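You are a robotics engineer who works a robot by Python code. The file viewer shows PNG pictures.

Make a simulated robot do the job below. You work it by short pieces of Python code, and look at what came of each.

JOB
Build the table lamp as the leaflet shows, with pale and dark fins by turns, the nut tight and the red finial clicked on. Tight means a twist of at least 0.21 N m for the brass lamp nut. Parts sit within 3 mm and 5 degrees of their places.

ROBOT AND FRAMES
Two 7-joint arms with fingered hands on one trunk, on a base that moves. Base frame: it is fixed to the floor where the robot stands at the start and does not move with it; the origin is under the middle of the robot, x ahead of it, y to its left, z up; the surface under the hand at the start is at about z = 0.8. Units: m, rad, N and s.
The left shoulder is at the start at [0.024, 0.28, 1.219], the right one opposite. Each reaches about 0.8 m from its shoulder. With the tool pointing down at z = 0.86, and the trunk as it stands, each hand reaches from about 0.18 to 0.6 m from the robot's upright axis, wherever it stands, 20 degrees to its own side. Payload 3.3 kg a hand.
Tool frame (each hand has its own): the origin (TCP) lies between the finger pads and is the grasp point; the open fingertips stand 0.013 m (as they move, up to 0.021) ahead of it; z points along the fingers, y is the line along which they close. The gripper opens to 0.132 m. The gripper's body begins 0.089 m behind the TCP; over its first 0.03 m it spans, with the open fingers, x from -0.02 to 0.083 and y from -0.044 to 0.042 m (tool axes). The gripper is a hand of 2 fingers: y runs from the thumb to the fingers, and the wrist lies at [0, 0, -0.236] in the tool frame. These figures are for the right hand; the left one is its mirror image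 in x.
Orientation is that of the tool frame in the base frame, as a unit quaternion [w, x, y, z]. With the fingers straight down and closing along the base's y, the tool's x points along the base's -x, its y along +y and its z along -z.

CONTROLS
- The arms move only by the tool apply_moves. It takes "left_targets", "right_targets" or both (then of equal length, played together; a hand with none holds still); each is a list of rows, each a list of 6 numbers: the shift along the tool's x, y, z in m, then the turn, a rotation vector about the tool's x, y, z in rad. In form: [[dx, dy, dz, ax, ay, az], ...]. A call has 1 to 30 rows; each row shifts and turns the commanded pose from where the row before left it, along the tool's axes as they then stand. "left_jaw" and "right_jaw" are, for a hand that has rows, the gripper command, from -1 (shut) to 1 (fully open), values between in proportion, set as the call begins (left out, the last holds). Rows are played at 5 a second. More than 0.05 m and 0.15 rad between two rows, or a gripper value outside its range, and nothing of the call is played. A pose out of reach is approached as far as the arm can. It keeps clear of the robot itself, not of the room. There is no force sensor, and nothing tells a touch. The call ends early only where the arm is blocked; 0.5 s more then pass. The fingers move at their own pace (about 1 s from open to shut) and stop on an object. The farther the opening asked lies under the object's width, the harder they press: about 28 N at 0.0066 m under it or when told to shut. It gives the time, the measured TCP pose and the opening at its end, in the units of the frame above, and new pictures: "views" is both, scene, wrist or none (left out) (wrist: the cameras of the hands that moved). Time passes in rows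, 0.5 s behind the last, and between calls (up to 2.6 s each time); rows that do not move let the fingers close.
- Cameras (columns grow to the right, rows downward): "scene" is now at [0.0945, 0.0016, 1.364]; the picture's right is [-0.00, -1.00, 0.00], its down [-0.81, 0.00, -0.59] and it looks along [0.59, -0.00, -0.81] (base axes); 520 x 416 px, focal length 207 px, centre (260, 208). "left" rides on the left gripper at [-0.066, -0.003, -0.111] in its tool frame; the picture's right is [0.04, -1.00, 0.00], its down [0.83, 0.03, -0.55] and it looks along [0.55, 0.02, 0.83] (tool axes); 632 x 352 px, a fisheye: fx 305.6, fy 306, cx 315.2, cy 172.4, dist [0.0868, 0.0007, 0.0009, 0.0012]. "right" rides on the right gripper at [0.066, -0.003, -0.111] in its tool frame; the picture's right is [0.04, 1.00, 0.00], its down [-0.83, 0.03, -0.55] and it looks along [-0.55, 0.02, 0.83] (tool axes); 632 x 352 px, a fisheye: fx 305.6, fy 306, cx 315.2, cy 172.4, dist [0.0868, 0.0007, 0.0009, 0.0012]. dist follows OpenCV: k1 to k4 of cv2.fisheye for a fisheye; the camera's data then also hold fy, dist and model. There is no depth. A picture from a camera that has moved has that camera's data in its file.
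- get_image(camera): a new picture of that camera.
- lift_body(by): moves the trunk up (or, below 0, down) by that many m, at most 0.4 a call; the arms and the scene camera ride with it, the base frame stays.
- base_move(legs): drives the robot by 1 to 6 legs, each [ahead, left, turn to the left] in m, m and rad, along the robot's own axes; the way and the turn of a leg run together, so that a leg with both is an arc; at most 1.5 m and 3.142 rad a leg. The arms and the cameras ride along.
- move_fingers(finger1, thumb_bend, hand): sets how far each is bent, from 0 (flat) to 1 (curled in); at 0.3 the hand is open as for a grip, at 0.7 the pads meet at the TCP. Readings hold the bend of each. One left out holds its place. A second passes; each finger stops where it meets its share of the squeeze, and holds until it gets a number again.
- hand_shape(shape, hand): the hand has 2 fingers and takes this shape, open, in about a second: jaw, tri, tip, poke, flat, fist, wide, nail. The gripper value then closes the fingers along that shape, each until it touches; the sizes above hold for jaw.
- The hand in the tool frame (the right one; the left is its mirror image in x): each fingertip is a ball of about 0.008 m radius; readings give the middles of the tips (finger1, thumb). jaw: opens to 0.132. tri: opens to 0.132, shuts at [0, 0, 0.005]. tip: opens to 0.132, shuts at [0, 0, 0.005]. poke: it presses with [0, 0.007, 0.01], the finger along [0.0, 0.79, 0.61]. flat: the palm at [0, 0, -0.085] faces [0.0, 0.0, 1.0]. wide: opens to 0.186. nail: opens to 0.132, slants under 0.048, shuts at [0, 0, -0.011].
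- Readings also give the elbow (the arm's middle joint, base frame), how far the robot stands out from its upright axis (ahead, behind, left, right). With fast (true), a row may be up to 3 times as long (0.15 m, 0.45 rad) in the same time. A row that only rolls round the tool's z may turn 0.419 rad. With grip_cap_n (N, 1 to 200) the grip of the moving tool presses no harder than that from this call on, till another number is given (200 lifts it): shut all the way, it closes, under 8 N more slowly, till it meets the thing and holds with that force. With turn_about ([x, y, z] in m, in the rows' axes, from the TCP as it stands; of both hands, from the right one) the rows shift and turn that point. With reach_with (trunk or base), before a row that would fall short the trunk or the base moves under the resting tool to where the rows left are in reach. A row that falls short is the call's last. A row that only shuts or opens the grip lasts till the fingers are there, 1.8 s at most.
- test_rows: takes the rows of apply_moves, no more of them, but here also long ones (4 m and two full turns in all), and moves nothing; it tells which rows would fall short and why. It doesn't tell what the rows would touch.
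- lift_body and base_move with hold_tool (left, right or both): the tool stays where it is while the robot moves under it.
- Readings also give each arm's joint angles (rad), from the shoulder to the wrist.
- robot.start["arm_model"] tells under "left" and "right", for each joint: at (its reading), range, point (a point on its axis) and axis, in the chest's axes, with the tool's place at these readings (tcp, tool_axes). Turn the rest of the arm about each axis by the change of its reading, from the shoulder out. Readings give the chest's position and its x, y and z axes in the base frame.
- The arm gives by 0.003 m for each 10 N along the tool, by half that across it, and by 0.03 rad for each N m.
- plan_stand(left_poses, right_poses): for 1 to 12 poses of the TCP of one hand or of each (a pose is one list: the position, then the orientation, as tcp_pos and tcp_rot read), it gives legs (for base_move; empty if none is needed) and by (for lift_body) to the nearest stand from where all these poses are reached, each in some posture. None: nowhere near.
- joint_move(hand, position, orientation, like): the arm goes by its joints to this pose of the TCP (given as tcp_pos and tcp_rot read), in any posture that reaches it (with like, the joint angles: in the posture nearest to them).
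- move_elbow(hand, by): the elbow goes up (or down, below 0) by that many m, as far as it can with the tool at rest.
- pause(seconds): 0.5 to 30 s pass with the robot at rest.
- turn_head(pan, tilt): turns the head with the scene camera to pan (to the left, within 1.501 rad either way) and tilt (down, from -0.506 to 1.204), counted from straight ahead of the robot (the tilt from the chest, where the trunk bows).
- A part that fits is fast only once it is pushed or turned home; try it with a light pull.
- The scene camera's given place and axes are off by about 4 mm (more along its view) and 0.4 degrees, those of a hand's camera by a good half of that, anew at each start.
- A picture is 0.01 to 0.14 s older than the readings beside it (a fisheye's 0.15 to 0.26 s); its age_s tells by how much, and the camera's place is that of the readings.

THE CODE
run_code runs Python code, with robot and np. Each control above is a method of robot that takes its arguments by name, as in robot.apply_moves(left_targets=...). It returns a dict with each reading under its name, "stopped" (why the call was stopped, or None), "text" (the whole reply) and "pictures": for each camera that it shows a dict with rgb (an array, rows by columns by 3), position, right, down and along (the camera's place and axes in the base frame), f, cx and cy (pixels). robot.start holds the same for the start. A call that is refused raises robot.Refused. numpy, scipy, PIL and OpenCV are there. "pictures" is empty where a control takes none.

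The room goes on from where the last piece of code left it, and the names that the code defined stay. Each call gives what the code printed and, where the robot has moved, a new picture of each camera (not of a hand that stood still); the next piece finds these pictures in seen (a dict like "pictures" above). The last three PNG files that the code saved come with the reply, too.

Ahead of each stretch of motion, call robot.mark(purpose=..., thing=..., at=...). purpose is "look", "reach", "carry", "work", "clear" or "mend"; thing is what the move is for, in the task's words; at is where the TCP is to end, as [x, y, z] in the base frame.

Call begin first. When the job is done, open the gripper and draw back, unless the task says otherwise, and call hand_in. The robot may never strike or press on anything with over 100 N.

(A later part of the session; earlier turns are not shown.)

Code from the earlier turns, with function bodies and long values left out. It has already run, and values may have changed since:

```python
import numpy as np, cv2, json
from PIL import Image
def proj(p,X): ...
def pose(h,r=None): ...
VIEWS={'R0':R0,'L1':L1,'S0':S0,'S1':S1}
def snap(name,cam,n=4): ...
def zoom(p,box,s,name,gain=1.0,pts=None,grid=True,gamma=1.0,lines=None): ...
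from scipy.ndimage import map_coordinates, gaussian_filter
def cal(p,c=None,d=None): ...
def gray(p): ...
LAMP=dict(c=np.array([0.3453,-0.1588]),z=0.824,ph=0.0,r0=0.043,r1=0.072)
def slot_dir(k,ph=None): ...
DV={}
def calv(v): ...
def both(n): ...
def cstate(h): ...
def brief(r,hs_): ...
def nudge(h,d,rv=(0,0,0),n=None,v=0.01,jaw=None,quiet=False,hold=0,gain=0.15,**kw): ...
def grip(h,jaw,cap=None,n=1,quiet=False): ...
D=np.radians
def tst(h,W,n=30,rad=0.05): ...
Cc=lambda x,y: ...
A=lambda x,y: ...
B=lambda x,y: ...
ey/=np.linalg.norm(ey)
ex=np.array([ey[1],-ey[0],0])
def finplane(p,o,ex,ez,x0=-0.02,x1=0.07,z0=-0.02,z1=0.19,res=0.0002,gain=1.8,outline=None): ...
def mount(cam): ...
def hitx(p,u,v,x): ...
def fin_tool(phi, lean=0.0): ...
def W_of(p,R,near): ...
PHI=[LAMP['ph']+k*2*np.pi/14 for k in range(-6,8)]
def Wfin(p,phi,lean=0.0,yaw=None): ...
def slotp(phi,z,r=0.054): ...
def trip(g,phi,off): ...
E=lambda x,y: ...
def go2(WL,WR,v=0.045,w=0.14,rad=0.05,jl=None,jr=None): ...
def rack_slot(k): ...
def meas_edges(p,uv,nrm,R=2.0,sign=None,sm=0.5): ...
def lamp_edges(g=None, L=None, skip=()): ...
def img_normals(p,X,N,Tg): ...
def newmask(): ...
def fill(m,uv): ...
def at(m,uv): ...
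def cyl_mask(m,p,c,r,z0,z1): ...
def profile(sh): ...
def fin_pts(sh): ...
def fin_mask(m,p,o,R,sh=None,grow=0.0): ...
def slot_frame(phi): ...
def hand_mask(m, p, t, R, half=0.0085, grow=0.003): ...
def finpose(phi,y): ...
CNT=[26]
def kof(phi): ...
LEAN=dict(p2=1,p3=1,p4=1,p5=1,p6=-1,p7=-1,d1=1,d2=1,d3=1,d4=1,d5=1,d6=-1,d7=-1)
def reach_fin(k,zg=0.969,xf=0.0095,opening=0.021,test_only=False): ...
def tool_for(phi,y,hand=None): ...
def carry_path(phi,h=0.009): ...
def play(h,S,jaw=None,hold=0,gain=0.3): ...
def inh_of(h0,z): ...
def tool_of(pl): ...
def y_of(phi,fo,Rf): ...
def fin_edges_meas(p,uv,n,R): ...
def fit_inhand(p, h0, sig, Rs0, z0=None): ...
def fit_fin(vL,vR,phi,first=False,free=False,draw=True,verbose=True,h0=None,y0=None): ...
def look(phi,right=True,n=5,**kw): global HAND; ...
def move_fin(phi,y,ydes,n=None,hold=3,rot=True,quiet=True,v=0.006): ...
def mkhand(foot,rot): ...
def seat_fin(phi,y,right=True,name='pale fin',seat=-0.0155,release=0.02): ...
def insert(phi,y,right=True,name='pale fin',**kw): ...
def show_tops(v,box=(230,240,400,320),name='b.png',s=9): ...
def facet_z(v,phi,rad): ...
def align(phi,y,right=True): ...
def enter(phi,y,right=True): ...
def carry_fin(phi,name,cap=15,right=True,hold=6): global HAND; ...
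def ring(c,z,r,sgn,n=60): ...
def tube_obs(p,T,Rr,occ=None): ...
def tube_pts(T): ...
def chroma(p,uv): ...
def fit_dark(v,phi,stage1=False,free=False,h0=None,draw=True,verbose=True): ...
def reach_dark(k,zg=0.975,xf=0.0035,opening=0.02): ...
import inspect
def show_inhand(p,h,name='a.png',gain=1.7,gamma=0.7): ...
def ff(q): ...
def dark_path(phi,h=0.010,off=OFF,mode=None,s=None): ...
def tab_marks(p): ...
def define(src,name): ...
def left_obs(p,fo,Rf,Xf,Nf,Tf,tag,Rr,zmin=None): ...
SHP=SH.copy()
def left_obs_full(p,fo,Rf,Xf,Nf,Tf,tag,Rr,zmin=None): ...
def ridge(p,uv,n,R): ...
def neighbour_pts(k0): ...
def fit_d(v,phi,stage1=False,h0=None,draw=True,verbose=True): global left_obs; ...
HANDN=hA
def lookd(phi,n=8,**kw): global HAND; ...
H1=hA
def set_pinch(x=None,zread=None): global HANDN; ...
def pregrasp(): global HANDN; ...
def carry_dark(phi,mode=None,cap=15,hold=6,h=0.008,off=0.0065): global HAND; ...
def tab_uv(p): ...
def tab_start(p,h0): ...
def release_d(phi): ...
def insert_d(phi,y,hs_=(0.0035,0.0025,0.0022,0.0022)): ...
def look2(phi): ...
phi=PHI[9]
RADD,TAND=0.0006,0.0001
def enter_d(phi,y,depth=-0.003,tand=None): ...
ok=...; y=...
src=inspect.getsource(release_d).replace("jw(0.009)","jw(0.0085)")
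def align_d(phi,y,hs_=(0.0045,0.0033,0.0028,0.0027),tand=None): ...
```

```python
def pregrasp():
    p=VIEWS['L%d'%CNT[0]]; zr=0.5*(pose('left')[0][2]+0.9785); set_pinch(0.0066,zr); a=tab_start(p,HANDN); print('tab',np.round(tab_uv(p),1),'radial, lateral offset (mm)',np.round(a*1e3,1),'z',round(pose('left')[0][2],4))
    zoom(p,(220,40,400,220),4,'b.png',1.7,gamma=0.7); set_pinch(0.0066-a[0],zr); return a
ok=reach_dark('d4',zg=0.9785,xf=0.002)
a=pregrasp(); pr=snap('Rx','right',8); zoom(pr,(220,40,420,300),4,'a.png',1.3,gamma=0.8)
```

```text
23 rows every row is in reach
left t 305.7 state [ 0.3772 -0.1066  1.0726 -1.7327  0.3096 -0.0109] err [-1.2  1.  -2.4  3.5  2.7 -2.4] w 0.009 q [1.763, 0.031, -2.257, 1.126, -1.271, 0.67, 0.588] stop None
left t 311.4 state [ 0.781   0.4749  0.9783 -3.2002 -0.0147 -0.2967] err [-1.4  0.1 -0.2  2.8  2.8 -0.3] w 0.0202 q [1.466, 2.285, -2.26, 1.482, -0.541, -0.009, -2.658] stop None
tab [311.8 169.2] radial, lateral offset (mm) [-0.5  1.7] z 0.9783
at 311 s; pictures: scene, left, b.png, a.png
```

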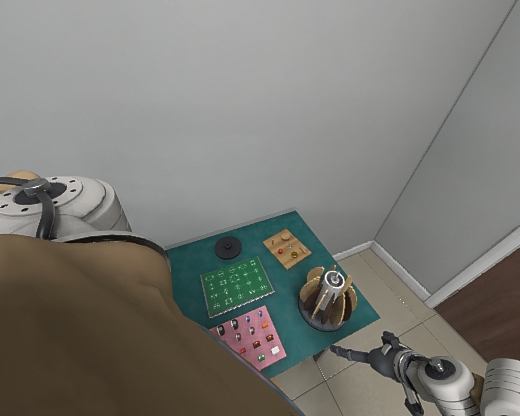

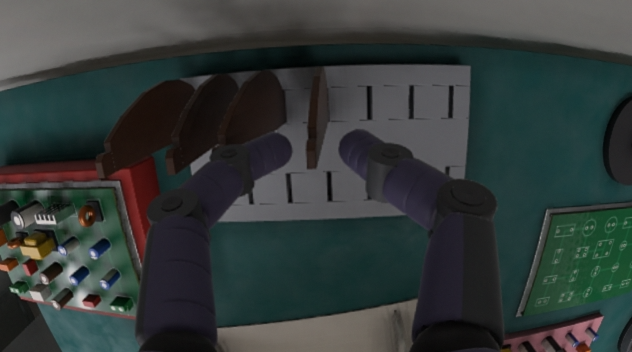

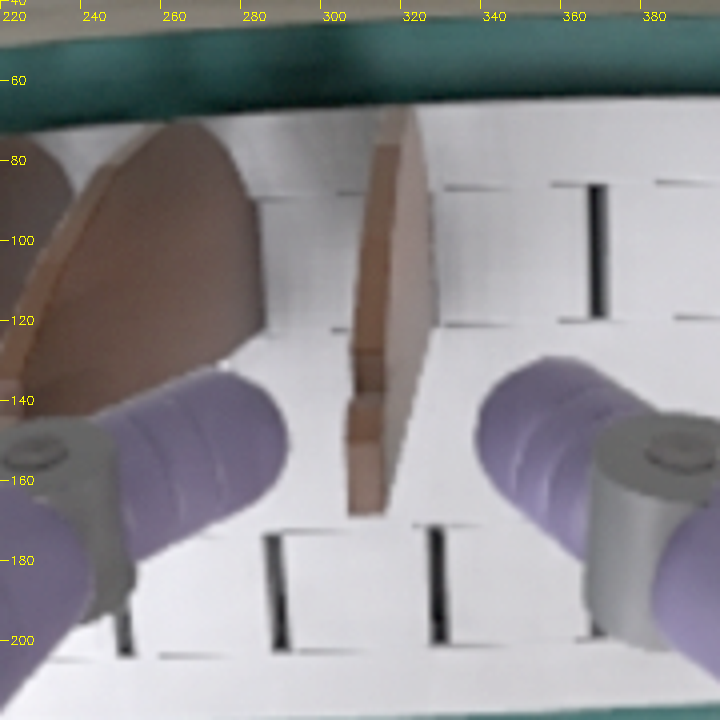

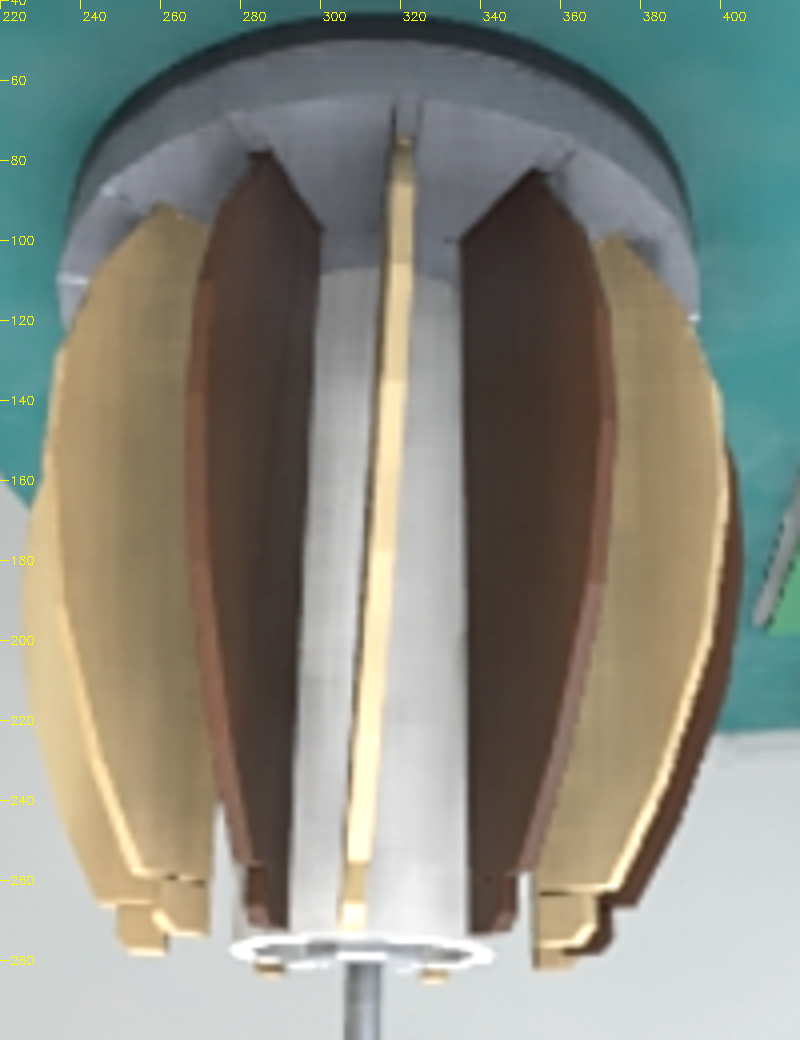

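```python
phi=PHI[7]
ok=carry_dark(phi,'side',off=0.006)
if ok: y=lookd(phi,stage1=True)
```

```text
21 rows every row is in reach
left t 319.5 state [ 0.3815 -0.1244  1.0046 -2.5218  0.2145 -0.2351] err [ 0.1  0.3 -0.1 -4.5 -2.9  1.7] w 0.0017 q [1.573, -0.15, -2.306, 0.92, -1.299, 0.426, -0.157] stop None
   foot by its own outline minus by the curved edge (mm) -1.87
   junction offsets [-1.1, 0.3] tube [ 0.38 -0.77  0.04 -0.37  0.12] slot pts 24 neighbour pts 79
L110 foot rad,tan,up [-0.83  6.64  7.18] lean,pitch,yaw [-0.43  0.05  0.51] | [] | hand [ 45.   -8.6 165.5]
at 319 s; pictures: scene, left, a.png
```

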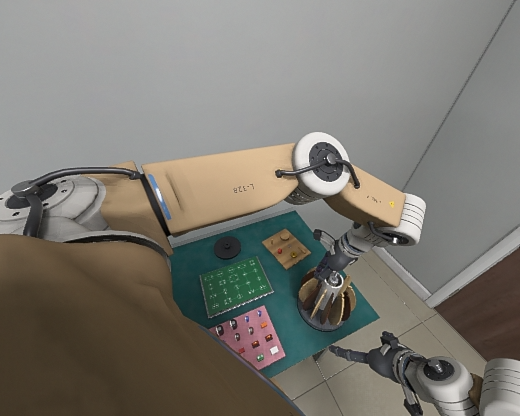

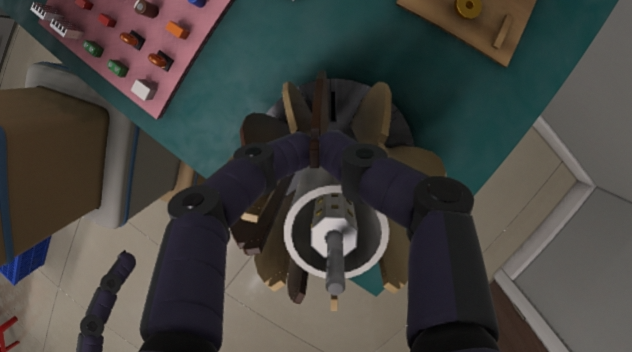

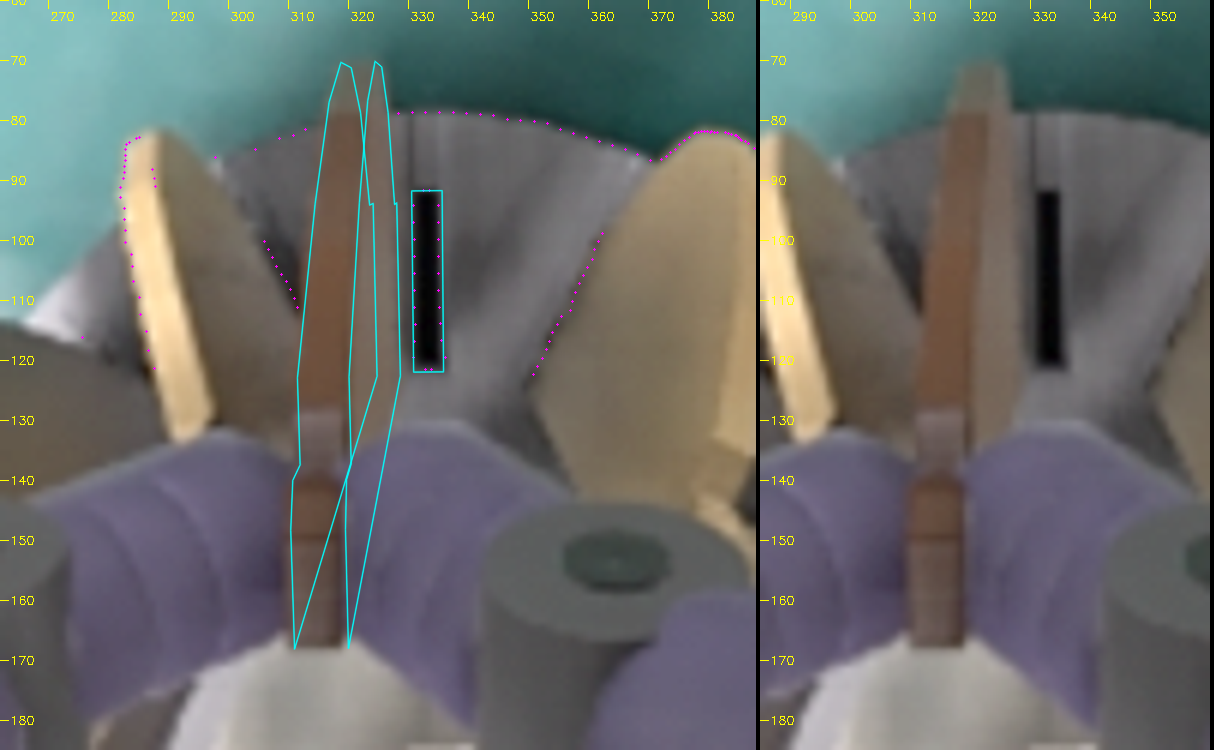

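```python
def lean_of(v,k,plot=False):
    p=calv(v); p['_f']=VIEWS[v]['_f']; Xf,Nf,Tf,tag=fin_pts(SHP); m=np.isin(tag[:,0],(4,5,6,7)); t,Rt=tool_of(p); hm=newmask(); hand_mask(hm,p,t,Rt,grow=0.001); best=[]
    for ln in np.radians(np.arange(-2.8,2.81,0.1)):
        o,Rf=finpose(LAMP['ph']+k*2*np.pi/14,np.array([0.0007,0.008*ln,-0.0144,ln,D(-0.8),0])); uv,n=img_normals(p,o+Xf[m]@Rf.T,Nf[m]@Rf.T,Tf[m]@Rf.T)
        ok=~at(hm,uv); val=lambda q:sum(map_coordinates(c,[q[:,1]-0.5,q[:,0]-0.5],order=3,prefilter=False,mode='nearest') for c in p['_f'][:2])
        mid=(uv[0::2]+uv[1::2])/2; sg=np.sign(np.sum((uv-np.repeat(mid,2,0))*n,1)); best.append((float(np.mean(np.clip((val(uv-n*sg[:,None]*0.8)-val(uv+n*sg[:,None]*0.8)),-40,80)[ok])),ln))
    return max(best)[1]
def neighbours(v,phi):
    k0=kof(phi); l=[lean_of(v,k0+s) for s in (-1,1)]; print('neighbours lean (deg; + is toward the lower slot)',np.round(np.degrees(l),1)); return l
for v,ph_ in (('L82',PHI[11]),('L93',PHI[13]),('L102',PHI[9]),('L110',phi)): l=neighbours(v,ph_)
p=VIEWS['L110']; us=np.arange(322,337,0.5)
for v0 in (98,106,114):
    c=np.mean([chroma(p,np.c_[us,np.full(len(us),v)]) for v in np.arange(v0,v0+8)],0); g=np.mean([map_coordinates(p['_f'][1],[np.full(len(us),v-0.5),us-0.5],order=3,prefilter=False) for v in np.arange(v0,v0+8)],0)
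    print(v0,[(float(u),int(a*1000),int(b)) for u,a,b in zip(us,c,g)][6:20])
```

```text
neighbours lean (deg; + is toward the lower slot) [-1.5  0.3]
neighbours lean (deg; + is toward the lower slot) [ 0.  -0.2]
neighbours lean (deg; + is toward the lower slot) [0.  0.1]
neighbours lean (deg; + is toward the lower slot) [0.5 2. ]
98 [(325.0, 78, 39), (325.5, 76, 39), (326.0, 74, 39), (326.5, 70, 39), (327.0, 65, 37), (327.5, 58, 35), (328.0, 49, 32), (328.5, 39, 29), (329.0, 30, 27), (329.5, 20, 24), (330.0, 10, 23), (330.5, 2, 20), (331.0, 0, 14), (331.5, -1, 7)]
106 [(325.0, 84, 40), (325.5, 80, 40), (326.0, 77, 40), (326.5, 74, 40), (327.0, 69, 40), (327.5, 63, 37), (328.0, 55, 34), (328.5, 46, 30), (329.0, 36, 26), (329.5, 25, 23), (330.0, 13, 22), (330.5, 5, 19), (331.0, 0, 13), (331.5, -1, 7)]
114 [(325.0, 99, 38), (325.5, 95, 38), (326.0, 92, 39), (326.5, 87, 39), (327.0, 81, 38), (327.5, 71, 37), (328.0, 60, 35), (328.5, 49, 31), (329.0, 39, 28), (329.5, 28, 24), (330.0, 15, 22), (330.5, 6, 19), (331.0, 4, 14), (331.5, 7, 8)]
at 319 s; pictures: none, as the robot has not moved
```

```python
def align_d(phi,y,hs_=(0.0045,0.0033,0.0028,0.0027),tand=None,lean=0.0,pitch=D(0.2)):
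    tand=TAND if tand is None else tand
    for h in hs_:
        if abs(y[1]-tand)<0.0005 and abs(y[0]-RADD)<0.0008 and y[2]<0.005: return y,True
        first=abs(y[1])>0.003; big=first and (abs(y[3]-lean)>D(0.8) or abs(y[5])>D(0.7) or abs(y[4]-pitch)>D(1.2)); g=1.0 if first else 0.7
        move_fin(phi,y,[y[0]+g*(RADD-y[0]),y[1]+g*(tand-y[1]),min(h,max(y[2]-0.0005,0.0025)),lean,pitch,0],rot=big,v=0.003 if first else 0.001); y=lookd(phi)
    return y,(abs(y[1]-tand)<0.0006 and abs(y[0]-RADD)<0.0009)
y,ok=align_d(phi,y,tand=0.0,lean=D(1.2),pitch=D(0.8)); Image.open('a.png').save('b.png')
if ok: y,ok=enter_d(phi,y,tand=0.0)
print(ok)
```

```text
L111 foot rad,tan,up [ 0.81 -0.4   5.62] lean,pitch,yaw [1.32 0.97 0.18] | [(28, 0.26), (26, 0.2), (109, 0.13), (65, 0.19)] | hand [ 45.7  -8.8 165.2]
L112 foot rad,tan,up [-0.16 -0.99  2.48] lean,pitch,yaw [1.32 1.02 0.28] | [(21, 0.17), (24, 0.25), (106, 0.12), (66, 0.18)] | hand [ 45.7  -8.8 165.2]
L113 foot rad,tan,up [0.92 0.16 2.99] lean,pitch,yaw [1.31 0.95 0.23] | [(28, 0.2), (25, 0.29), (111, 0.12), (65, 0.17)] | hand [ 45.7  -8.7 165.2]
L114 foot rad,tan,up [ 0.86 -0.36 -3.1 ] lean,pitch,yaw [1.2  0.88 0.29] | [(24, 0.22), (26, 0.21), (114, 0.11), (66, 0.27)] | hand [ 45.4  -9.2 165.3]
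   asked 6.0 sank by reading 5.8 by picture 6.1
True
at 326 s; pictures: scene, left, b.png, a.png
```

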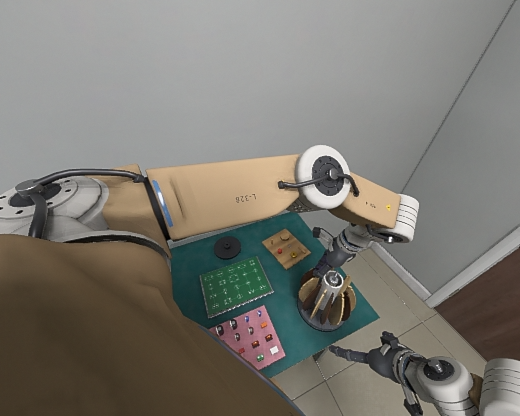

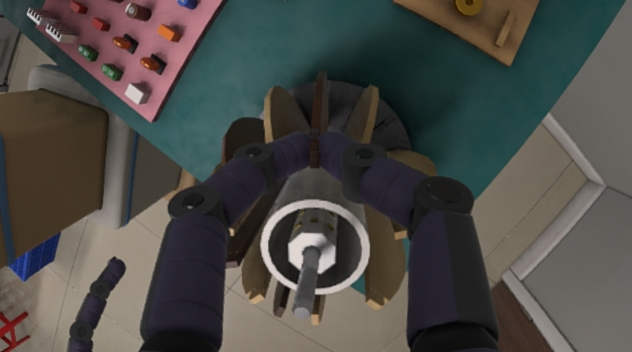

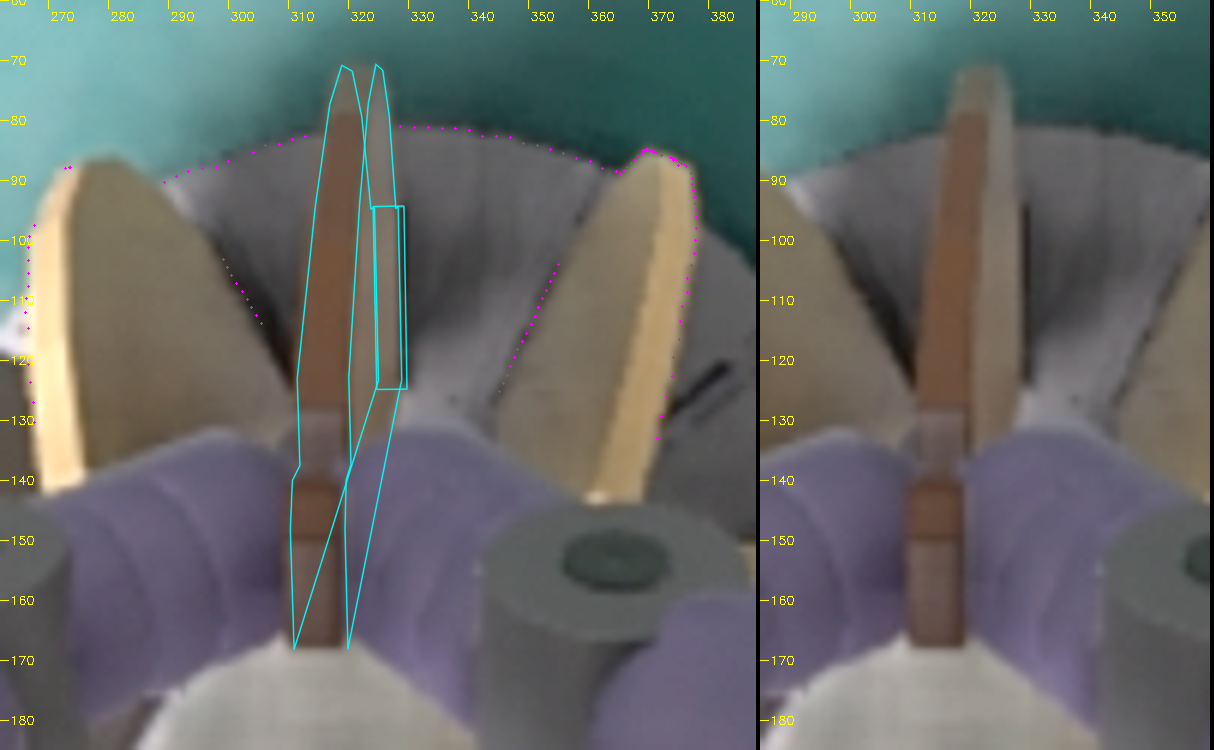

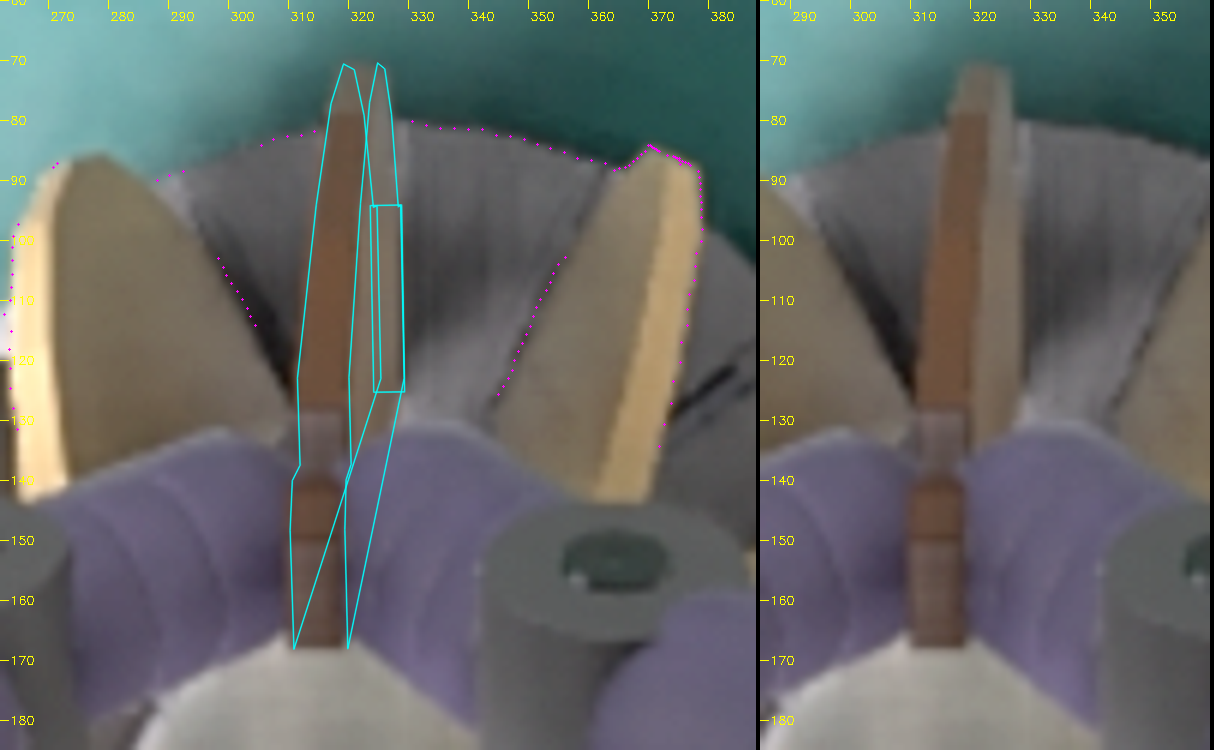

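```python
move_fin(phi,y,[y[0],0.0,y[2],0,D(0.3),y[5]],rot=True,n=4,hold=0)
release_d(phi); pl=VIEWS['L%d'%CNT[0]]; meas_edges(pl,np.array([[10.,10]]),np.array([[1.,0]])); DV['L%d'%CNT[0]]=DV['L%d'%(CNT[0]-1)]; neighbours('L%d'%CNT[0],phi)
```

```text
left t 328.2 state [ 0.3863 -0.1289  0.9939 -2.5346  0.2189 -0.2283] err [-0.4  0.1  0.1 -0.9  1.1 -1.7] w 0.008 q [1.538, -0.169, -2.351, 0.834, -1.278, 0.466, -0.215] stop None
neighbours lean (deg; + is toward the lower slot) [0.6 0.5]
at 328 s; pictures: scene, left, b.png, a.png
```

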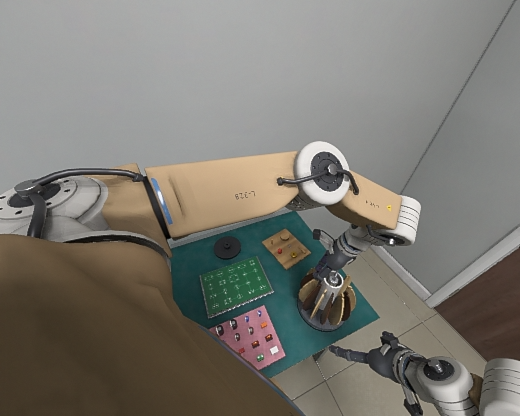

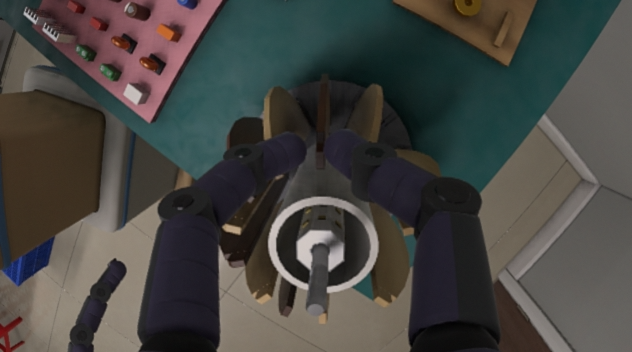

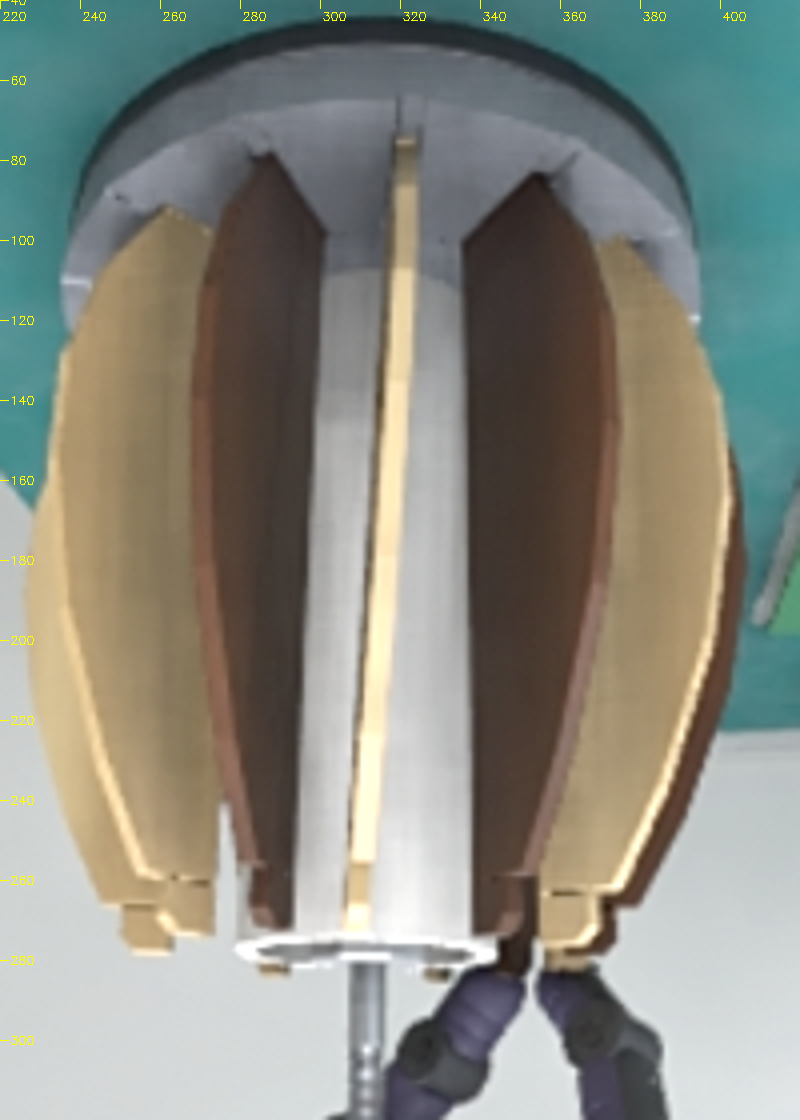

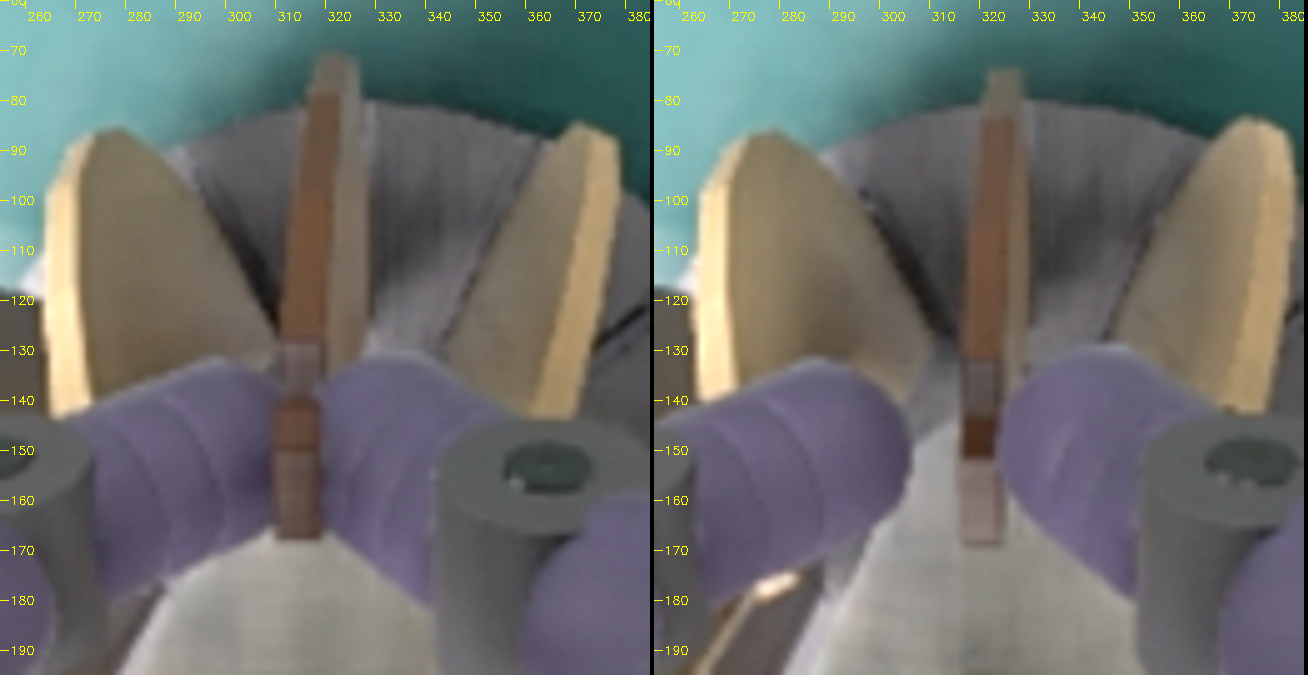

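```python
for v in ('L109','L101'):
    p=VIEWS[v]; p=cal(p); print(v,np.round(p['tcp'][0],4) if 'tcp' in p else '')
    L=[]
    for k in ('d4','d5','d6','d7'):
        for a in (-0.007,0,0.007):
            o=rack_slot(k)+ey*a-ex*0.0025; L.append(proj(p,np.array([[*(o[:2]),0.981],[*(o+ex*0.0085)[:2],0.981]])))
    zoom(p,(60,70,340,200),5,'a.png' if v=='L109' else 'b.png',1.9,gamma=0.7,lines=L)
```

```text
L109 [0.781  0.4749 0.9783]
L101 [0.7824 0.4367 0.9779]
at 328 s; pictures: a.png, b.png
```

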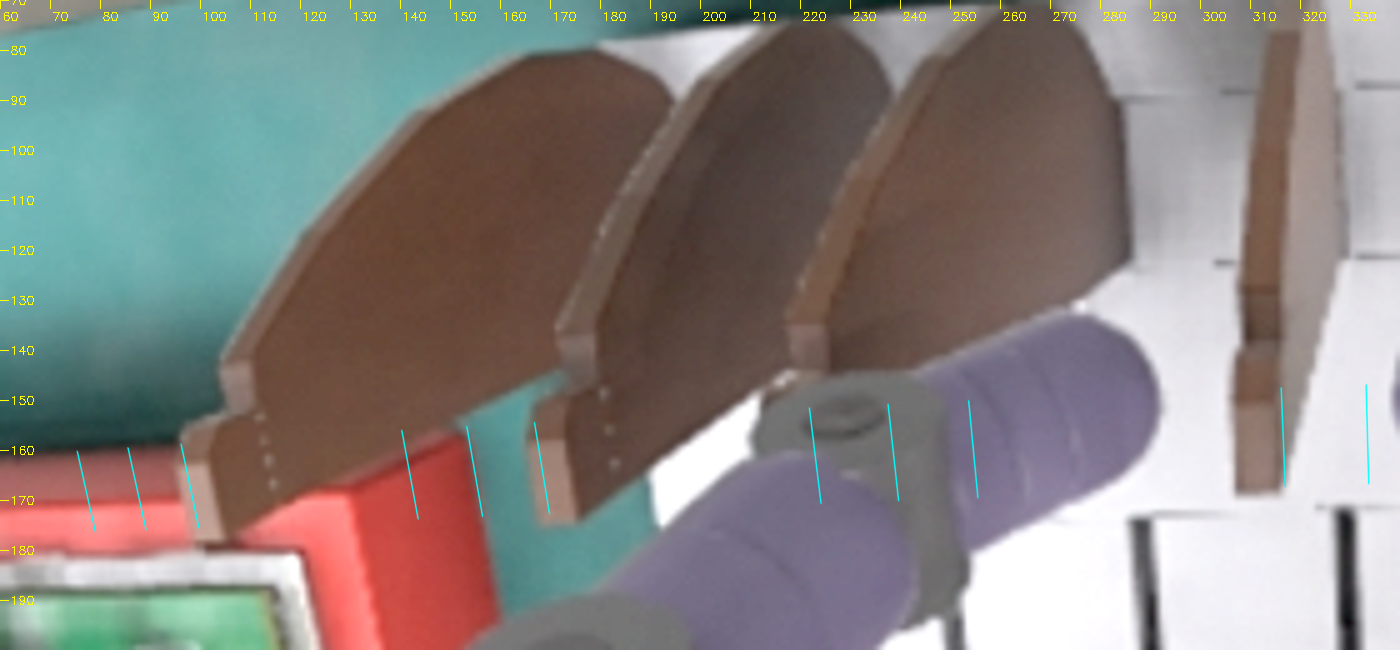

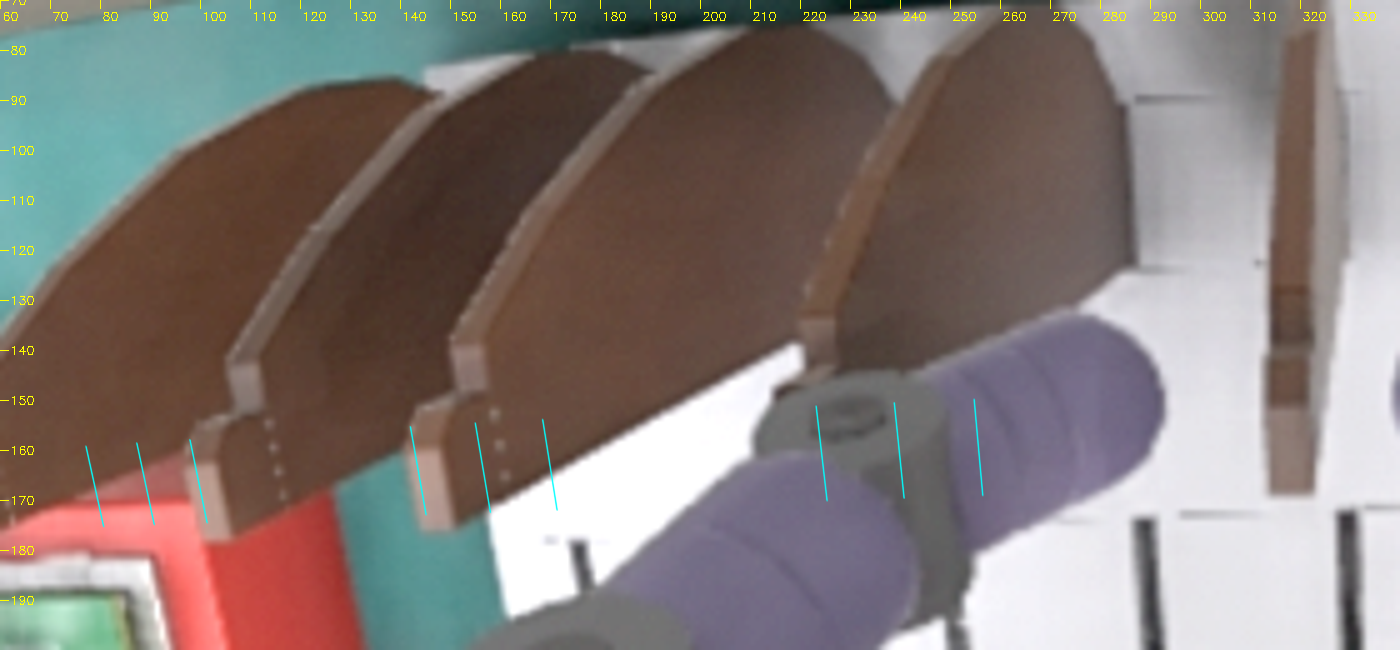

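```python
ok=reach_dark('d5',zg=0.979,xf=0.002,opening=0.0125)
a=pregrasp(); pr=snap('Rx','right',8); zoom(pr,(220,40,420,300),4,'a.png',1.3,gamma=0.8)
```

```text
22 rows every row is in reach
left t 329.4 state [ 0.4124 -0.1117  1.0734 -2.5819  0.1986 -0.2333] err [-0.6  1.   1.3 -3.5  3.2 -4.1] w 0.0095 q [1.785, 0.04, -2.236, 1.278, -1.319, 0.407, -0.126] stop None
left t 335.0 state [ 0.7852  0.5151  0.9789 -3.1962 -0.0181 -0.2946] err [ 0.5  0.2 -0.1 -1.7  4.9  3.1] w 0.0123 q [1.428, 2.269, -2.351, 1.356, -0.429, 0.131, -2.674] stop None
tab [313.7 173.6] radial, lateral offset (mm) [-2.5  0.9] z 0.9789
at 335 s; pictures: scene, left, b.png, a.png
```

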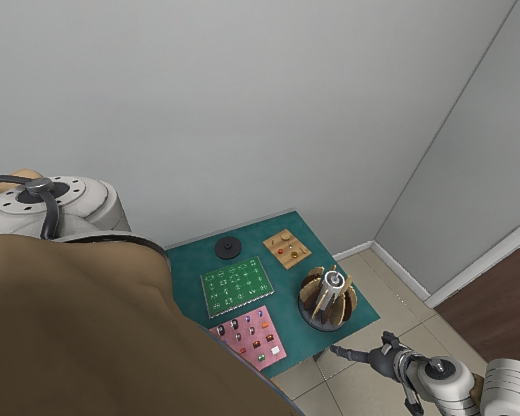

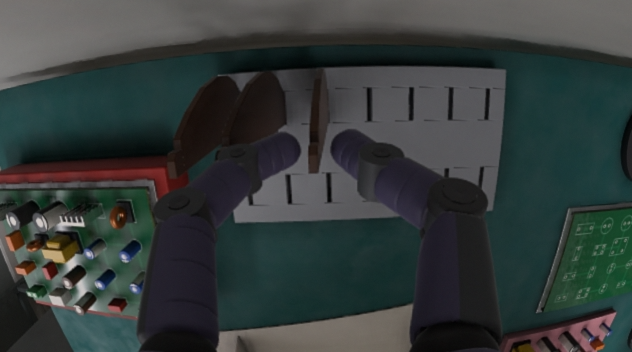

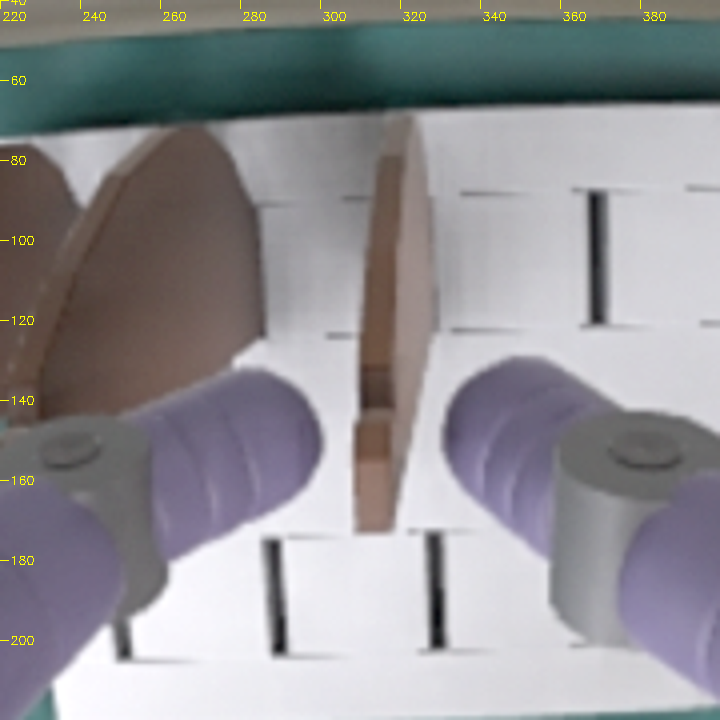

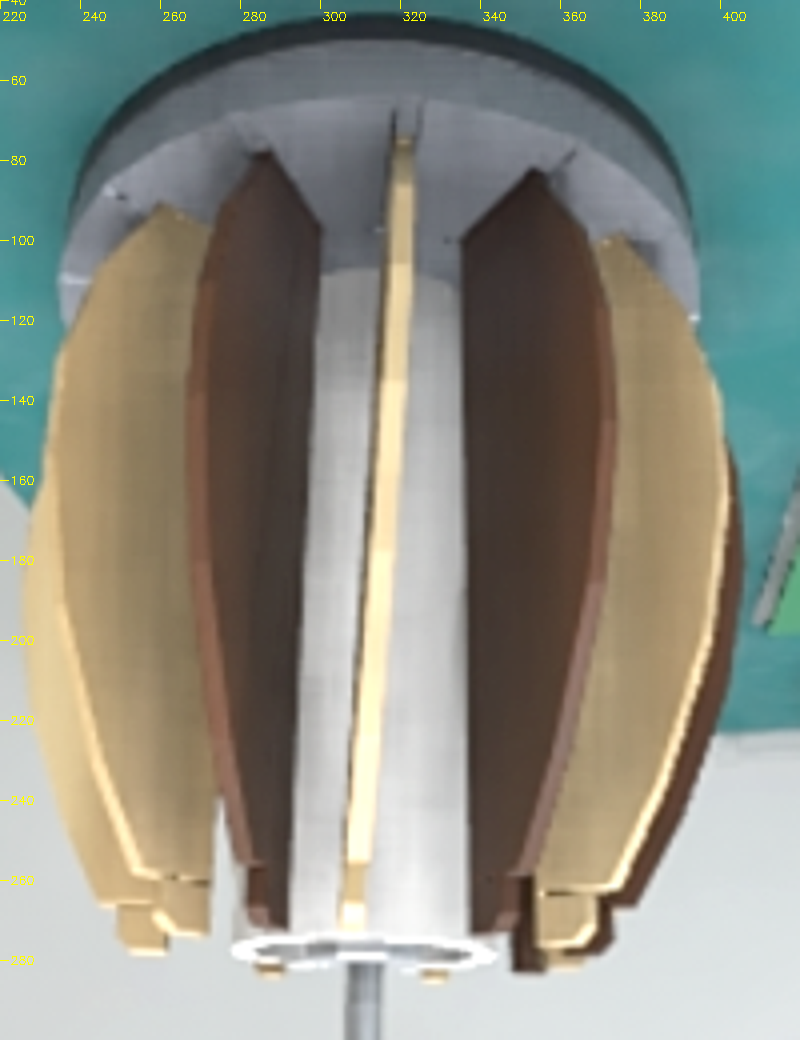

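```python
LEAN['d6']=2.0
phi=PHI[5]
ok=carry_dark(phi,'side',off=0.0065,h=0.009)
if ok: y=lookd(phi,stage1=True); l=neighbours('L%d'%CNT[0],phi)
```

```text
23 rows every row is in reach
left t 343.8 state [ 0.3942 -0.165   1.0059 -3.4303 -0.0479 -0.3157] err [-1.4  0.5 -0.1  0.4 -0.3 -8.2] w 0.001 q [1.576, -0.028, -2.149, 1.136, -1.265, 0.009, -0.923] stop None
   foot by its own outline minus by the curved edge (mm) -1.21
   junction offsets [-0.45, -0.27] tube [-0.39  0.32  0.28 -0.19  0.37] slot pts 18 neighbour pts 106
L117 foot rad,tan,up [-1.64  6.    8.44] lean,pitch,yaw [-0.51 -0.31 -0.03] | [] | hand [ 44.8  -8.  165.8]
neighbours lean (deg; + is toward the lower slot) [-0.2 -0.2]
at 344 s; pictures: scene, left, a.png
```

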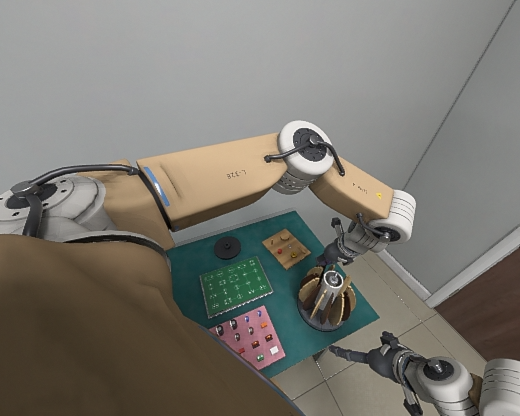

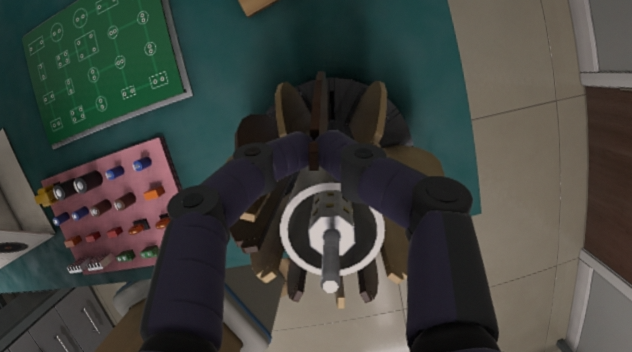

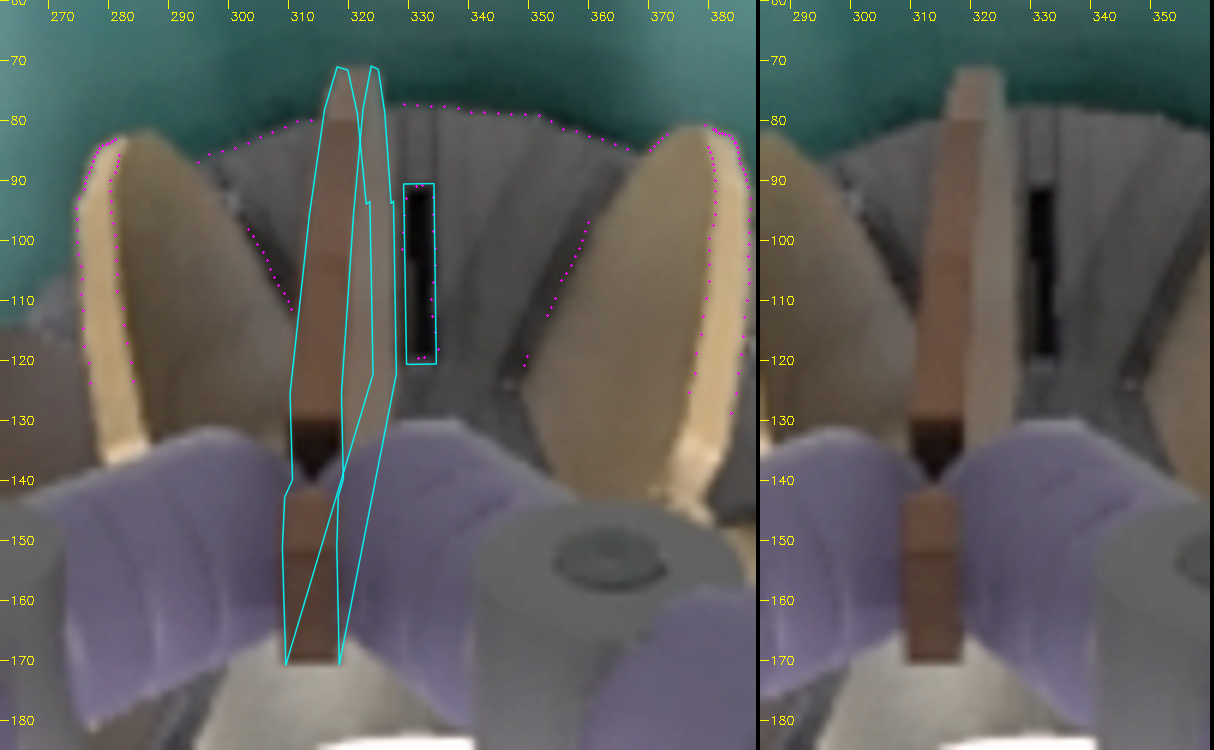

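```python
y,ok=align_d(phi,y,hs_=(0.004,0.003,0.0028,0.0027),tand=0.0); Image.open('a.png').save('b.png')
if ok: y,ok=enter_d(phi,y,tand=0.0)
print(ok)
```

```text
L118 foot rad,tan,up [1.09 0.89 4.68] lean,pitch,yaw [-0.5  -0.36  0.1 ] | [(28, 0.19), (21, 0.1), (105, 0.12), (102, 0.12)] | hand [ 44.8  -8.  165.8]
L119 foot rad,tan,up [0.97 0.42 2.97] lean,pitch,yaw [-0.46 -0.33  0.09] | [(28, 0.14), (23, 0.19), (106, 0.14), (102, 0.14)] | hand [ 44.9  -8.  165.8]
L120 foot rad,tan,up [ 0.93 -0.31 -3.15] lean,pitch,yaw [-0.41 -0.35  0.06] | [(28, 0.1), (23, 0.21), (109, 0.13), (101, 0.13)] | hand [ 44.9  -7.9 165.8]
   asked 6.0 sank by reading 5.7 by picture 6.1
True
at 348 s; pictures: scene, left, b.png, a.png
```

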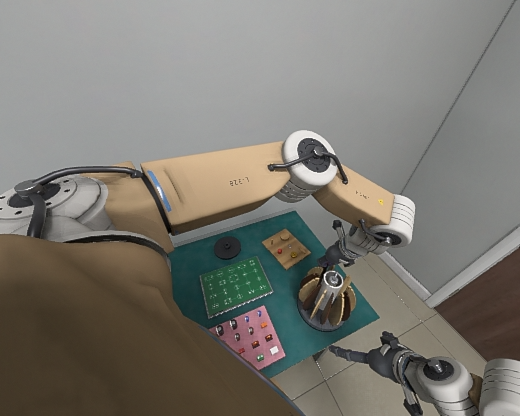

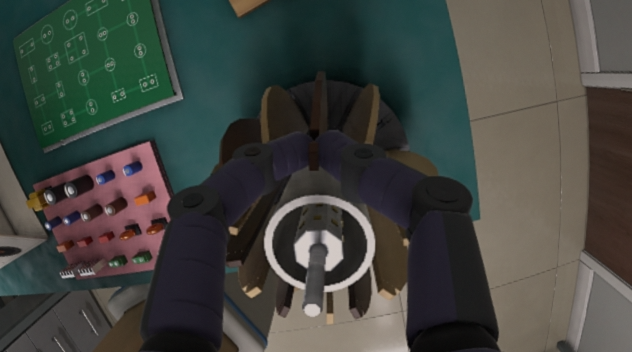

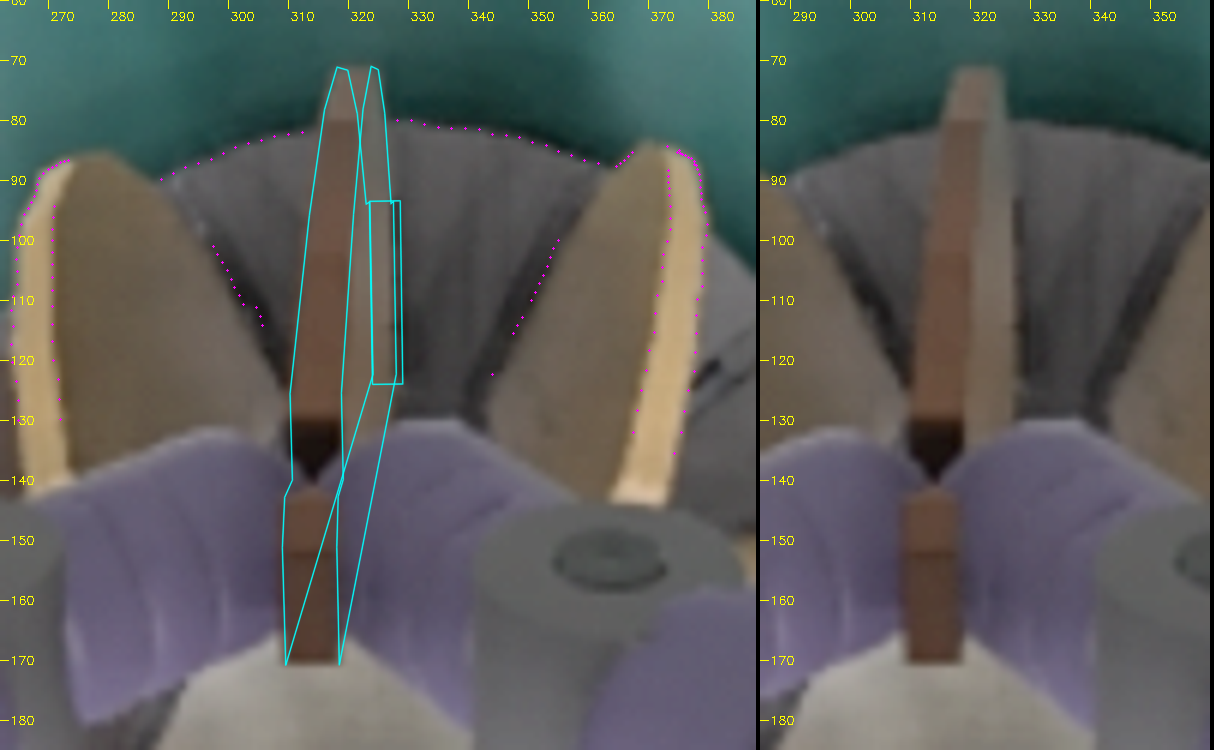

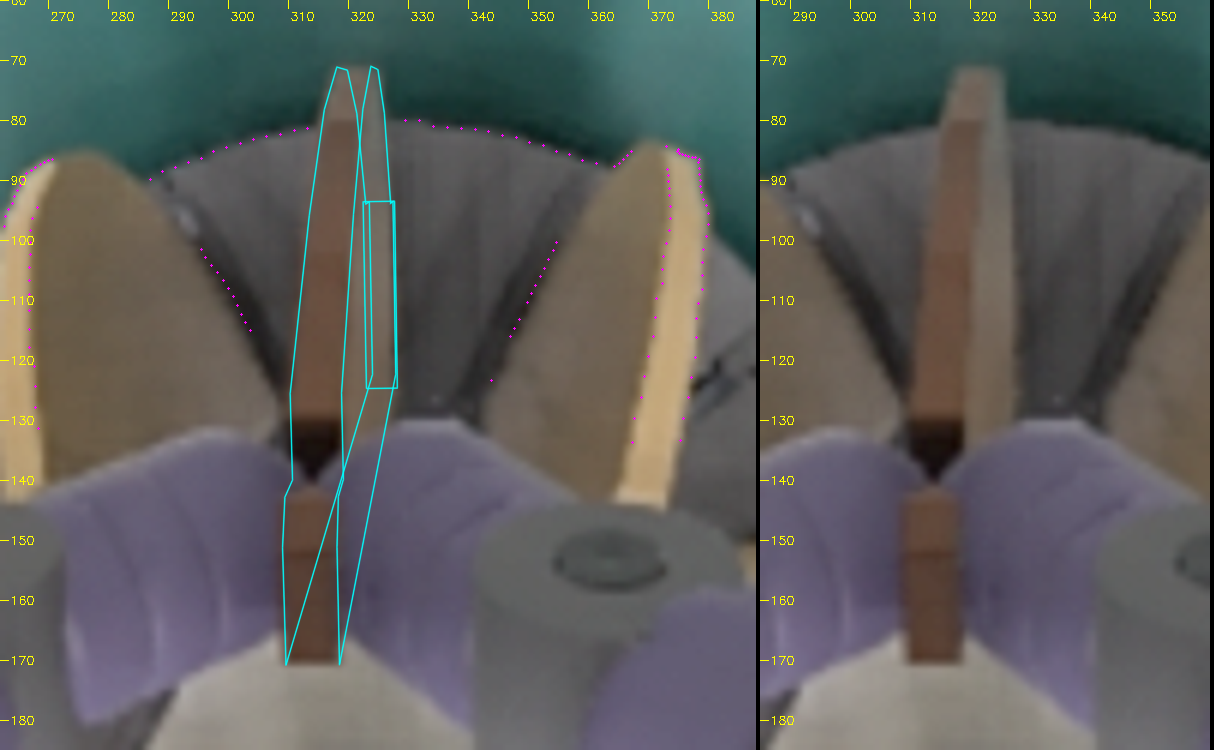

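```python
release_d(phi)
p=cal(VIEWS['L116']); L=[]
for k in ('d6','d7'):
    for a in (-0.007,0,0.007):
        o=rack_slot(k)+ey*a-ex*0.0025; L.append(proj(p,np.array([[*(o[:2]),0.981],[*(o+ex*0.0085)[:2],0.981]])))
zoom(p,(120,70,340,200),4,'c.png',1.9,gamma=0.7,lines=L)
```

```text
left t 349.7 state [ 0.3937 -0.1724  0.9938 -3.4303 -0.0479 -0.3157] err [-0.8  0.  -0.1  0.2 -0.1 -4.6] w 0.0096 q [1.541, -0.068, -2.178, 1.037, -1.241, 0.03, -0.967] stop None
at 350 s; pictures: scene, left, b.png, a.png, c.png
```

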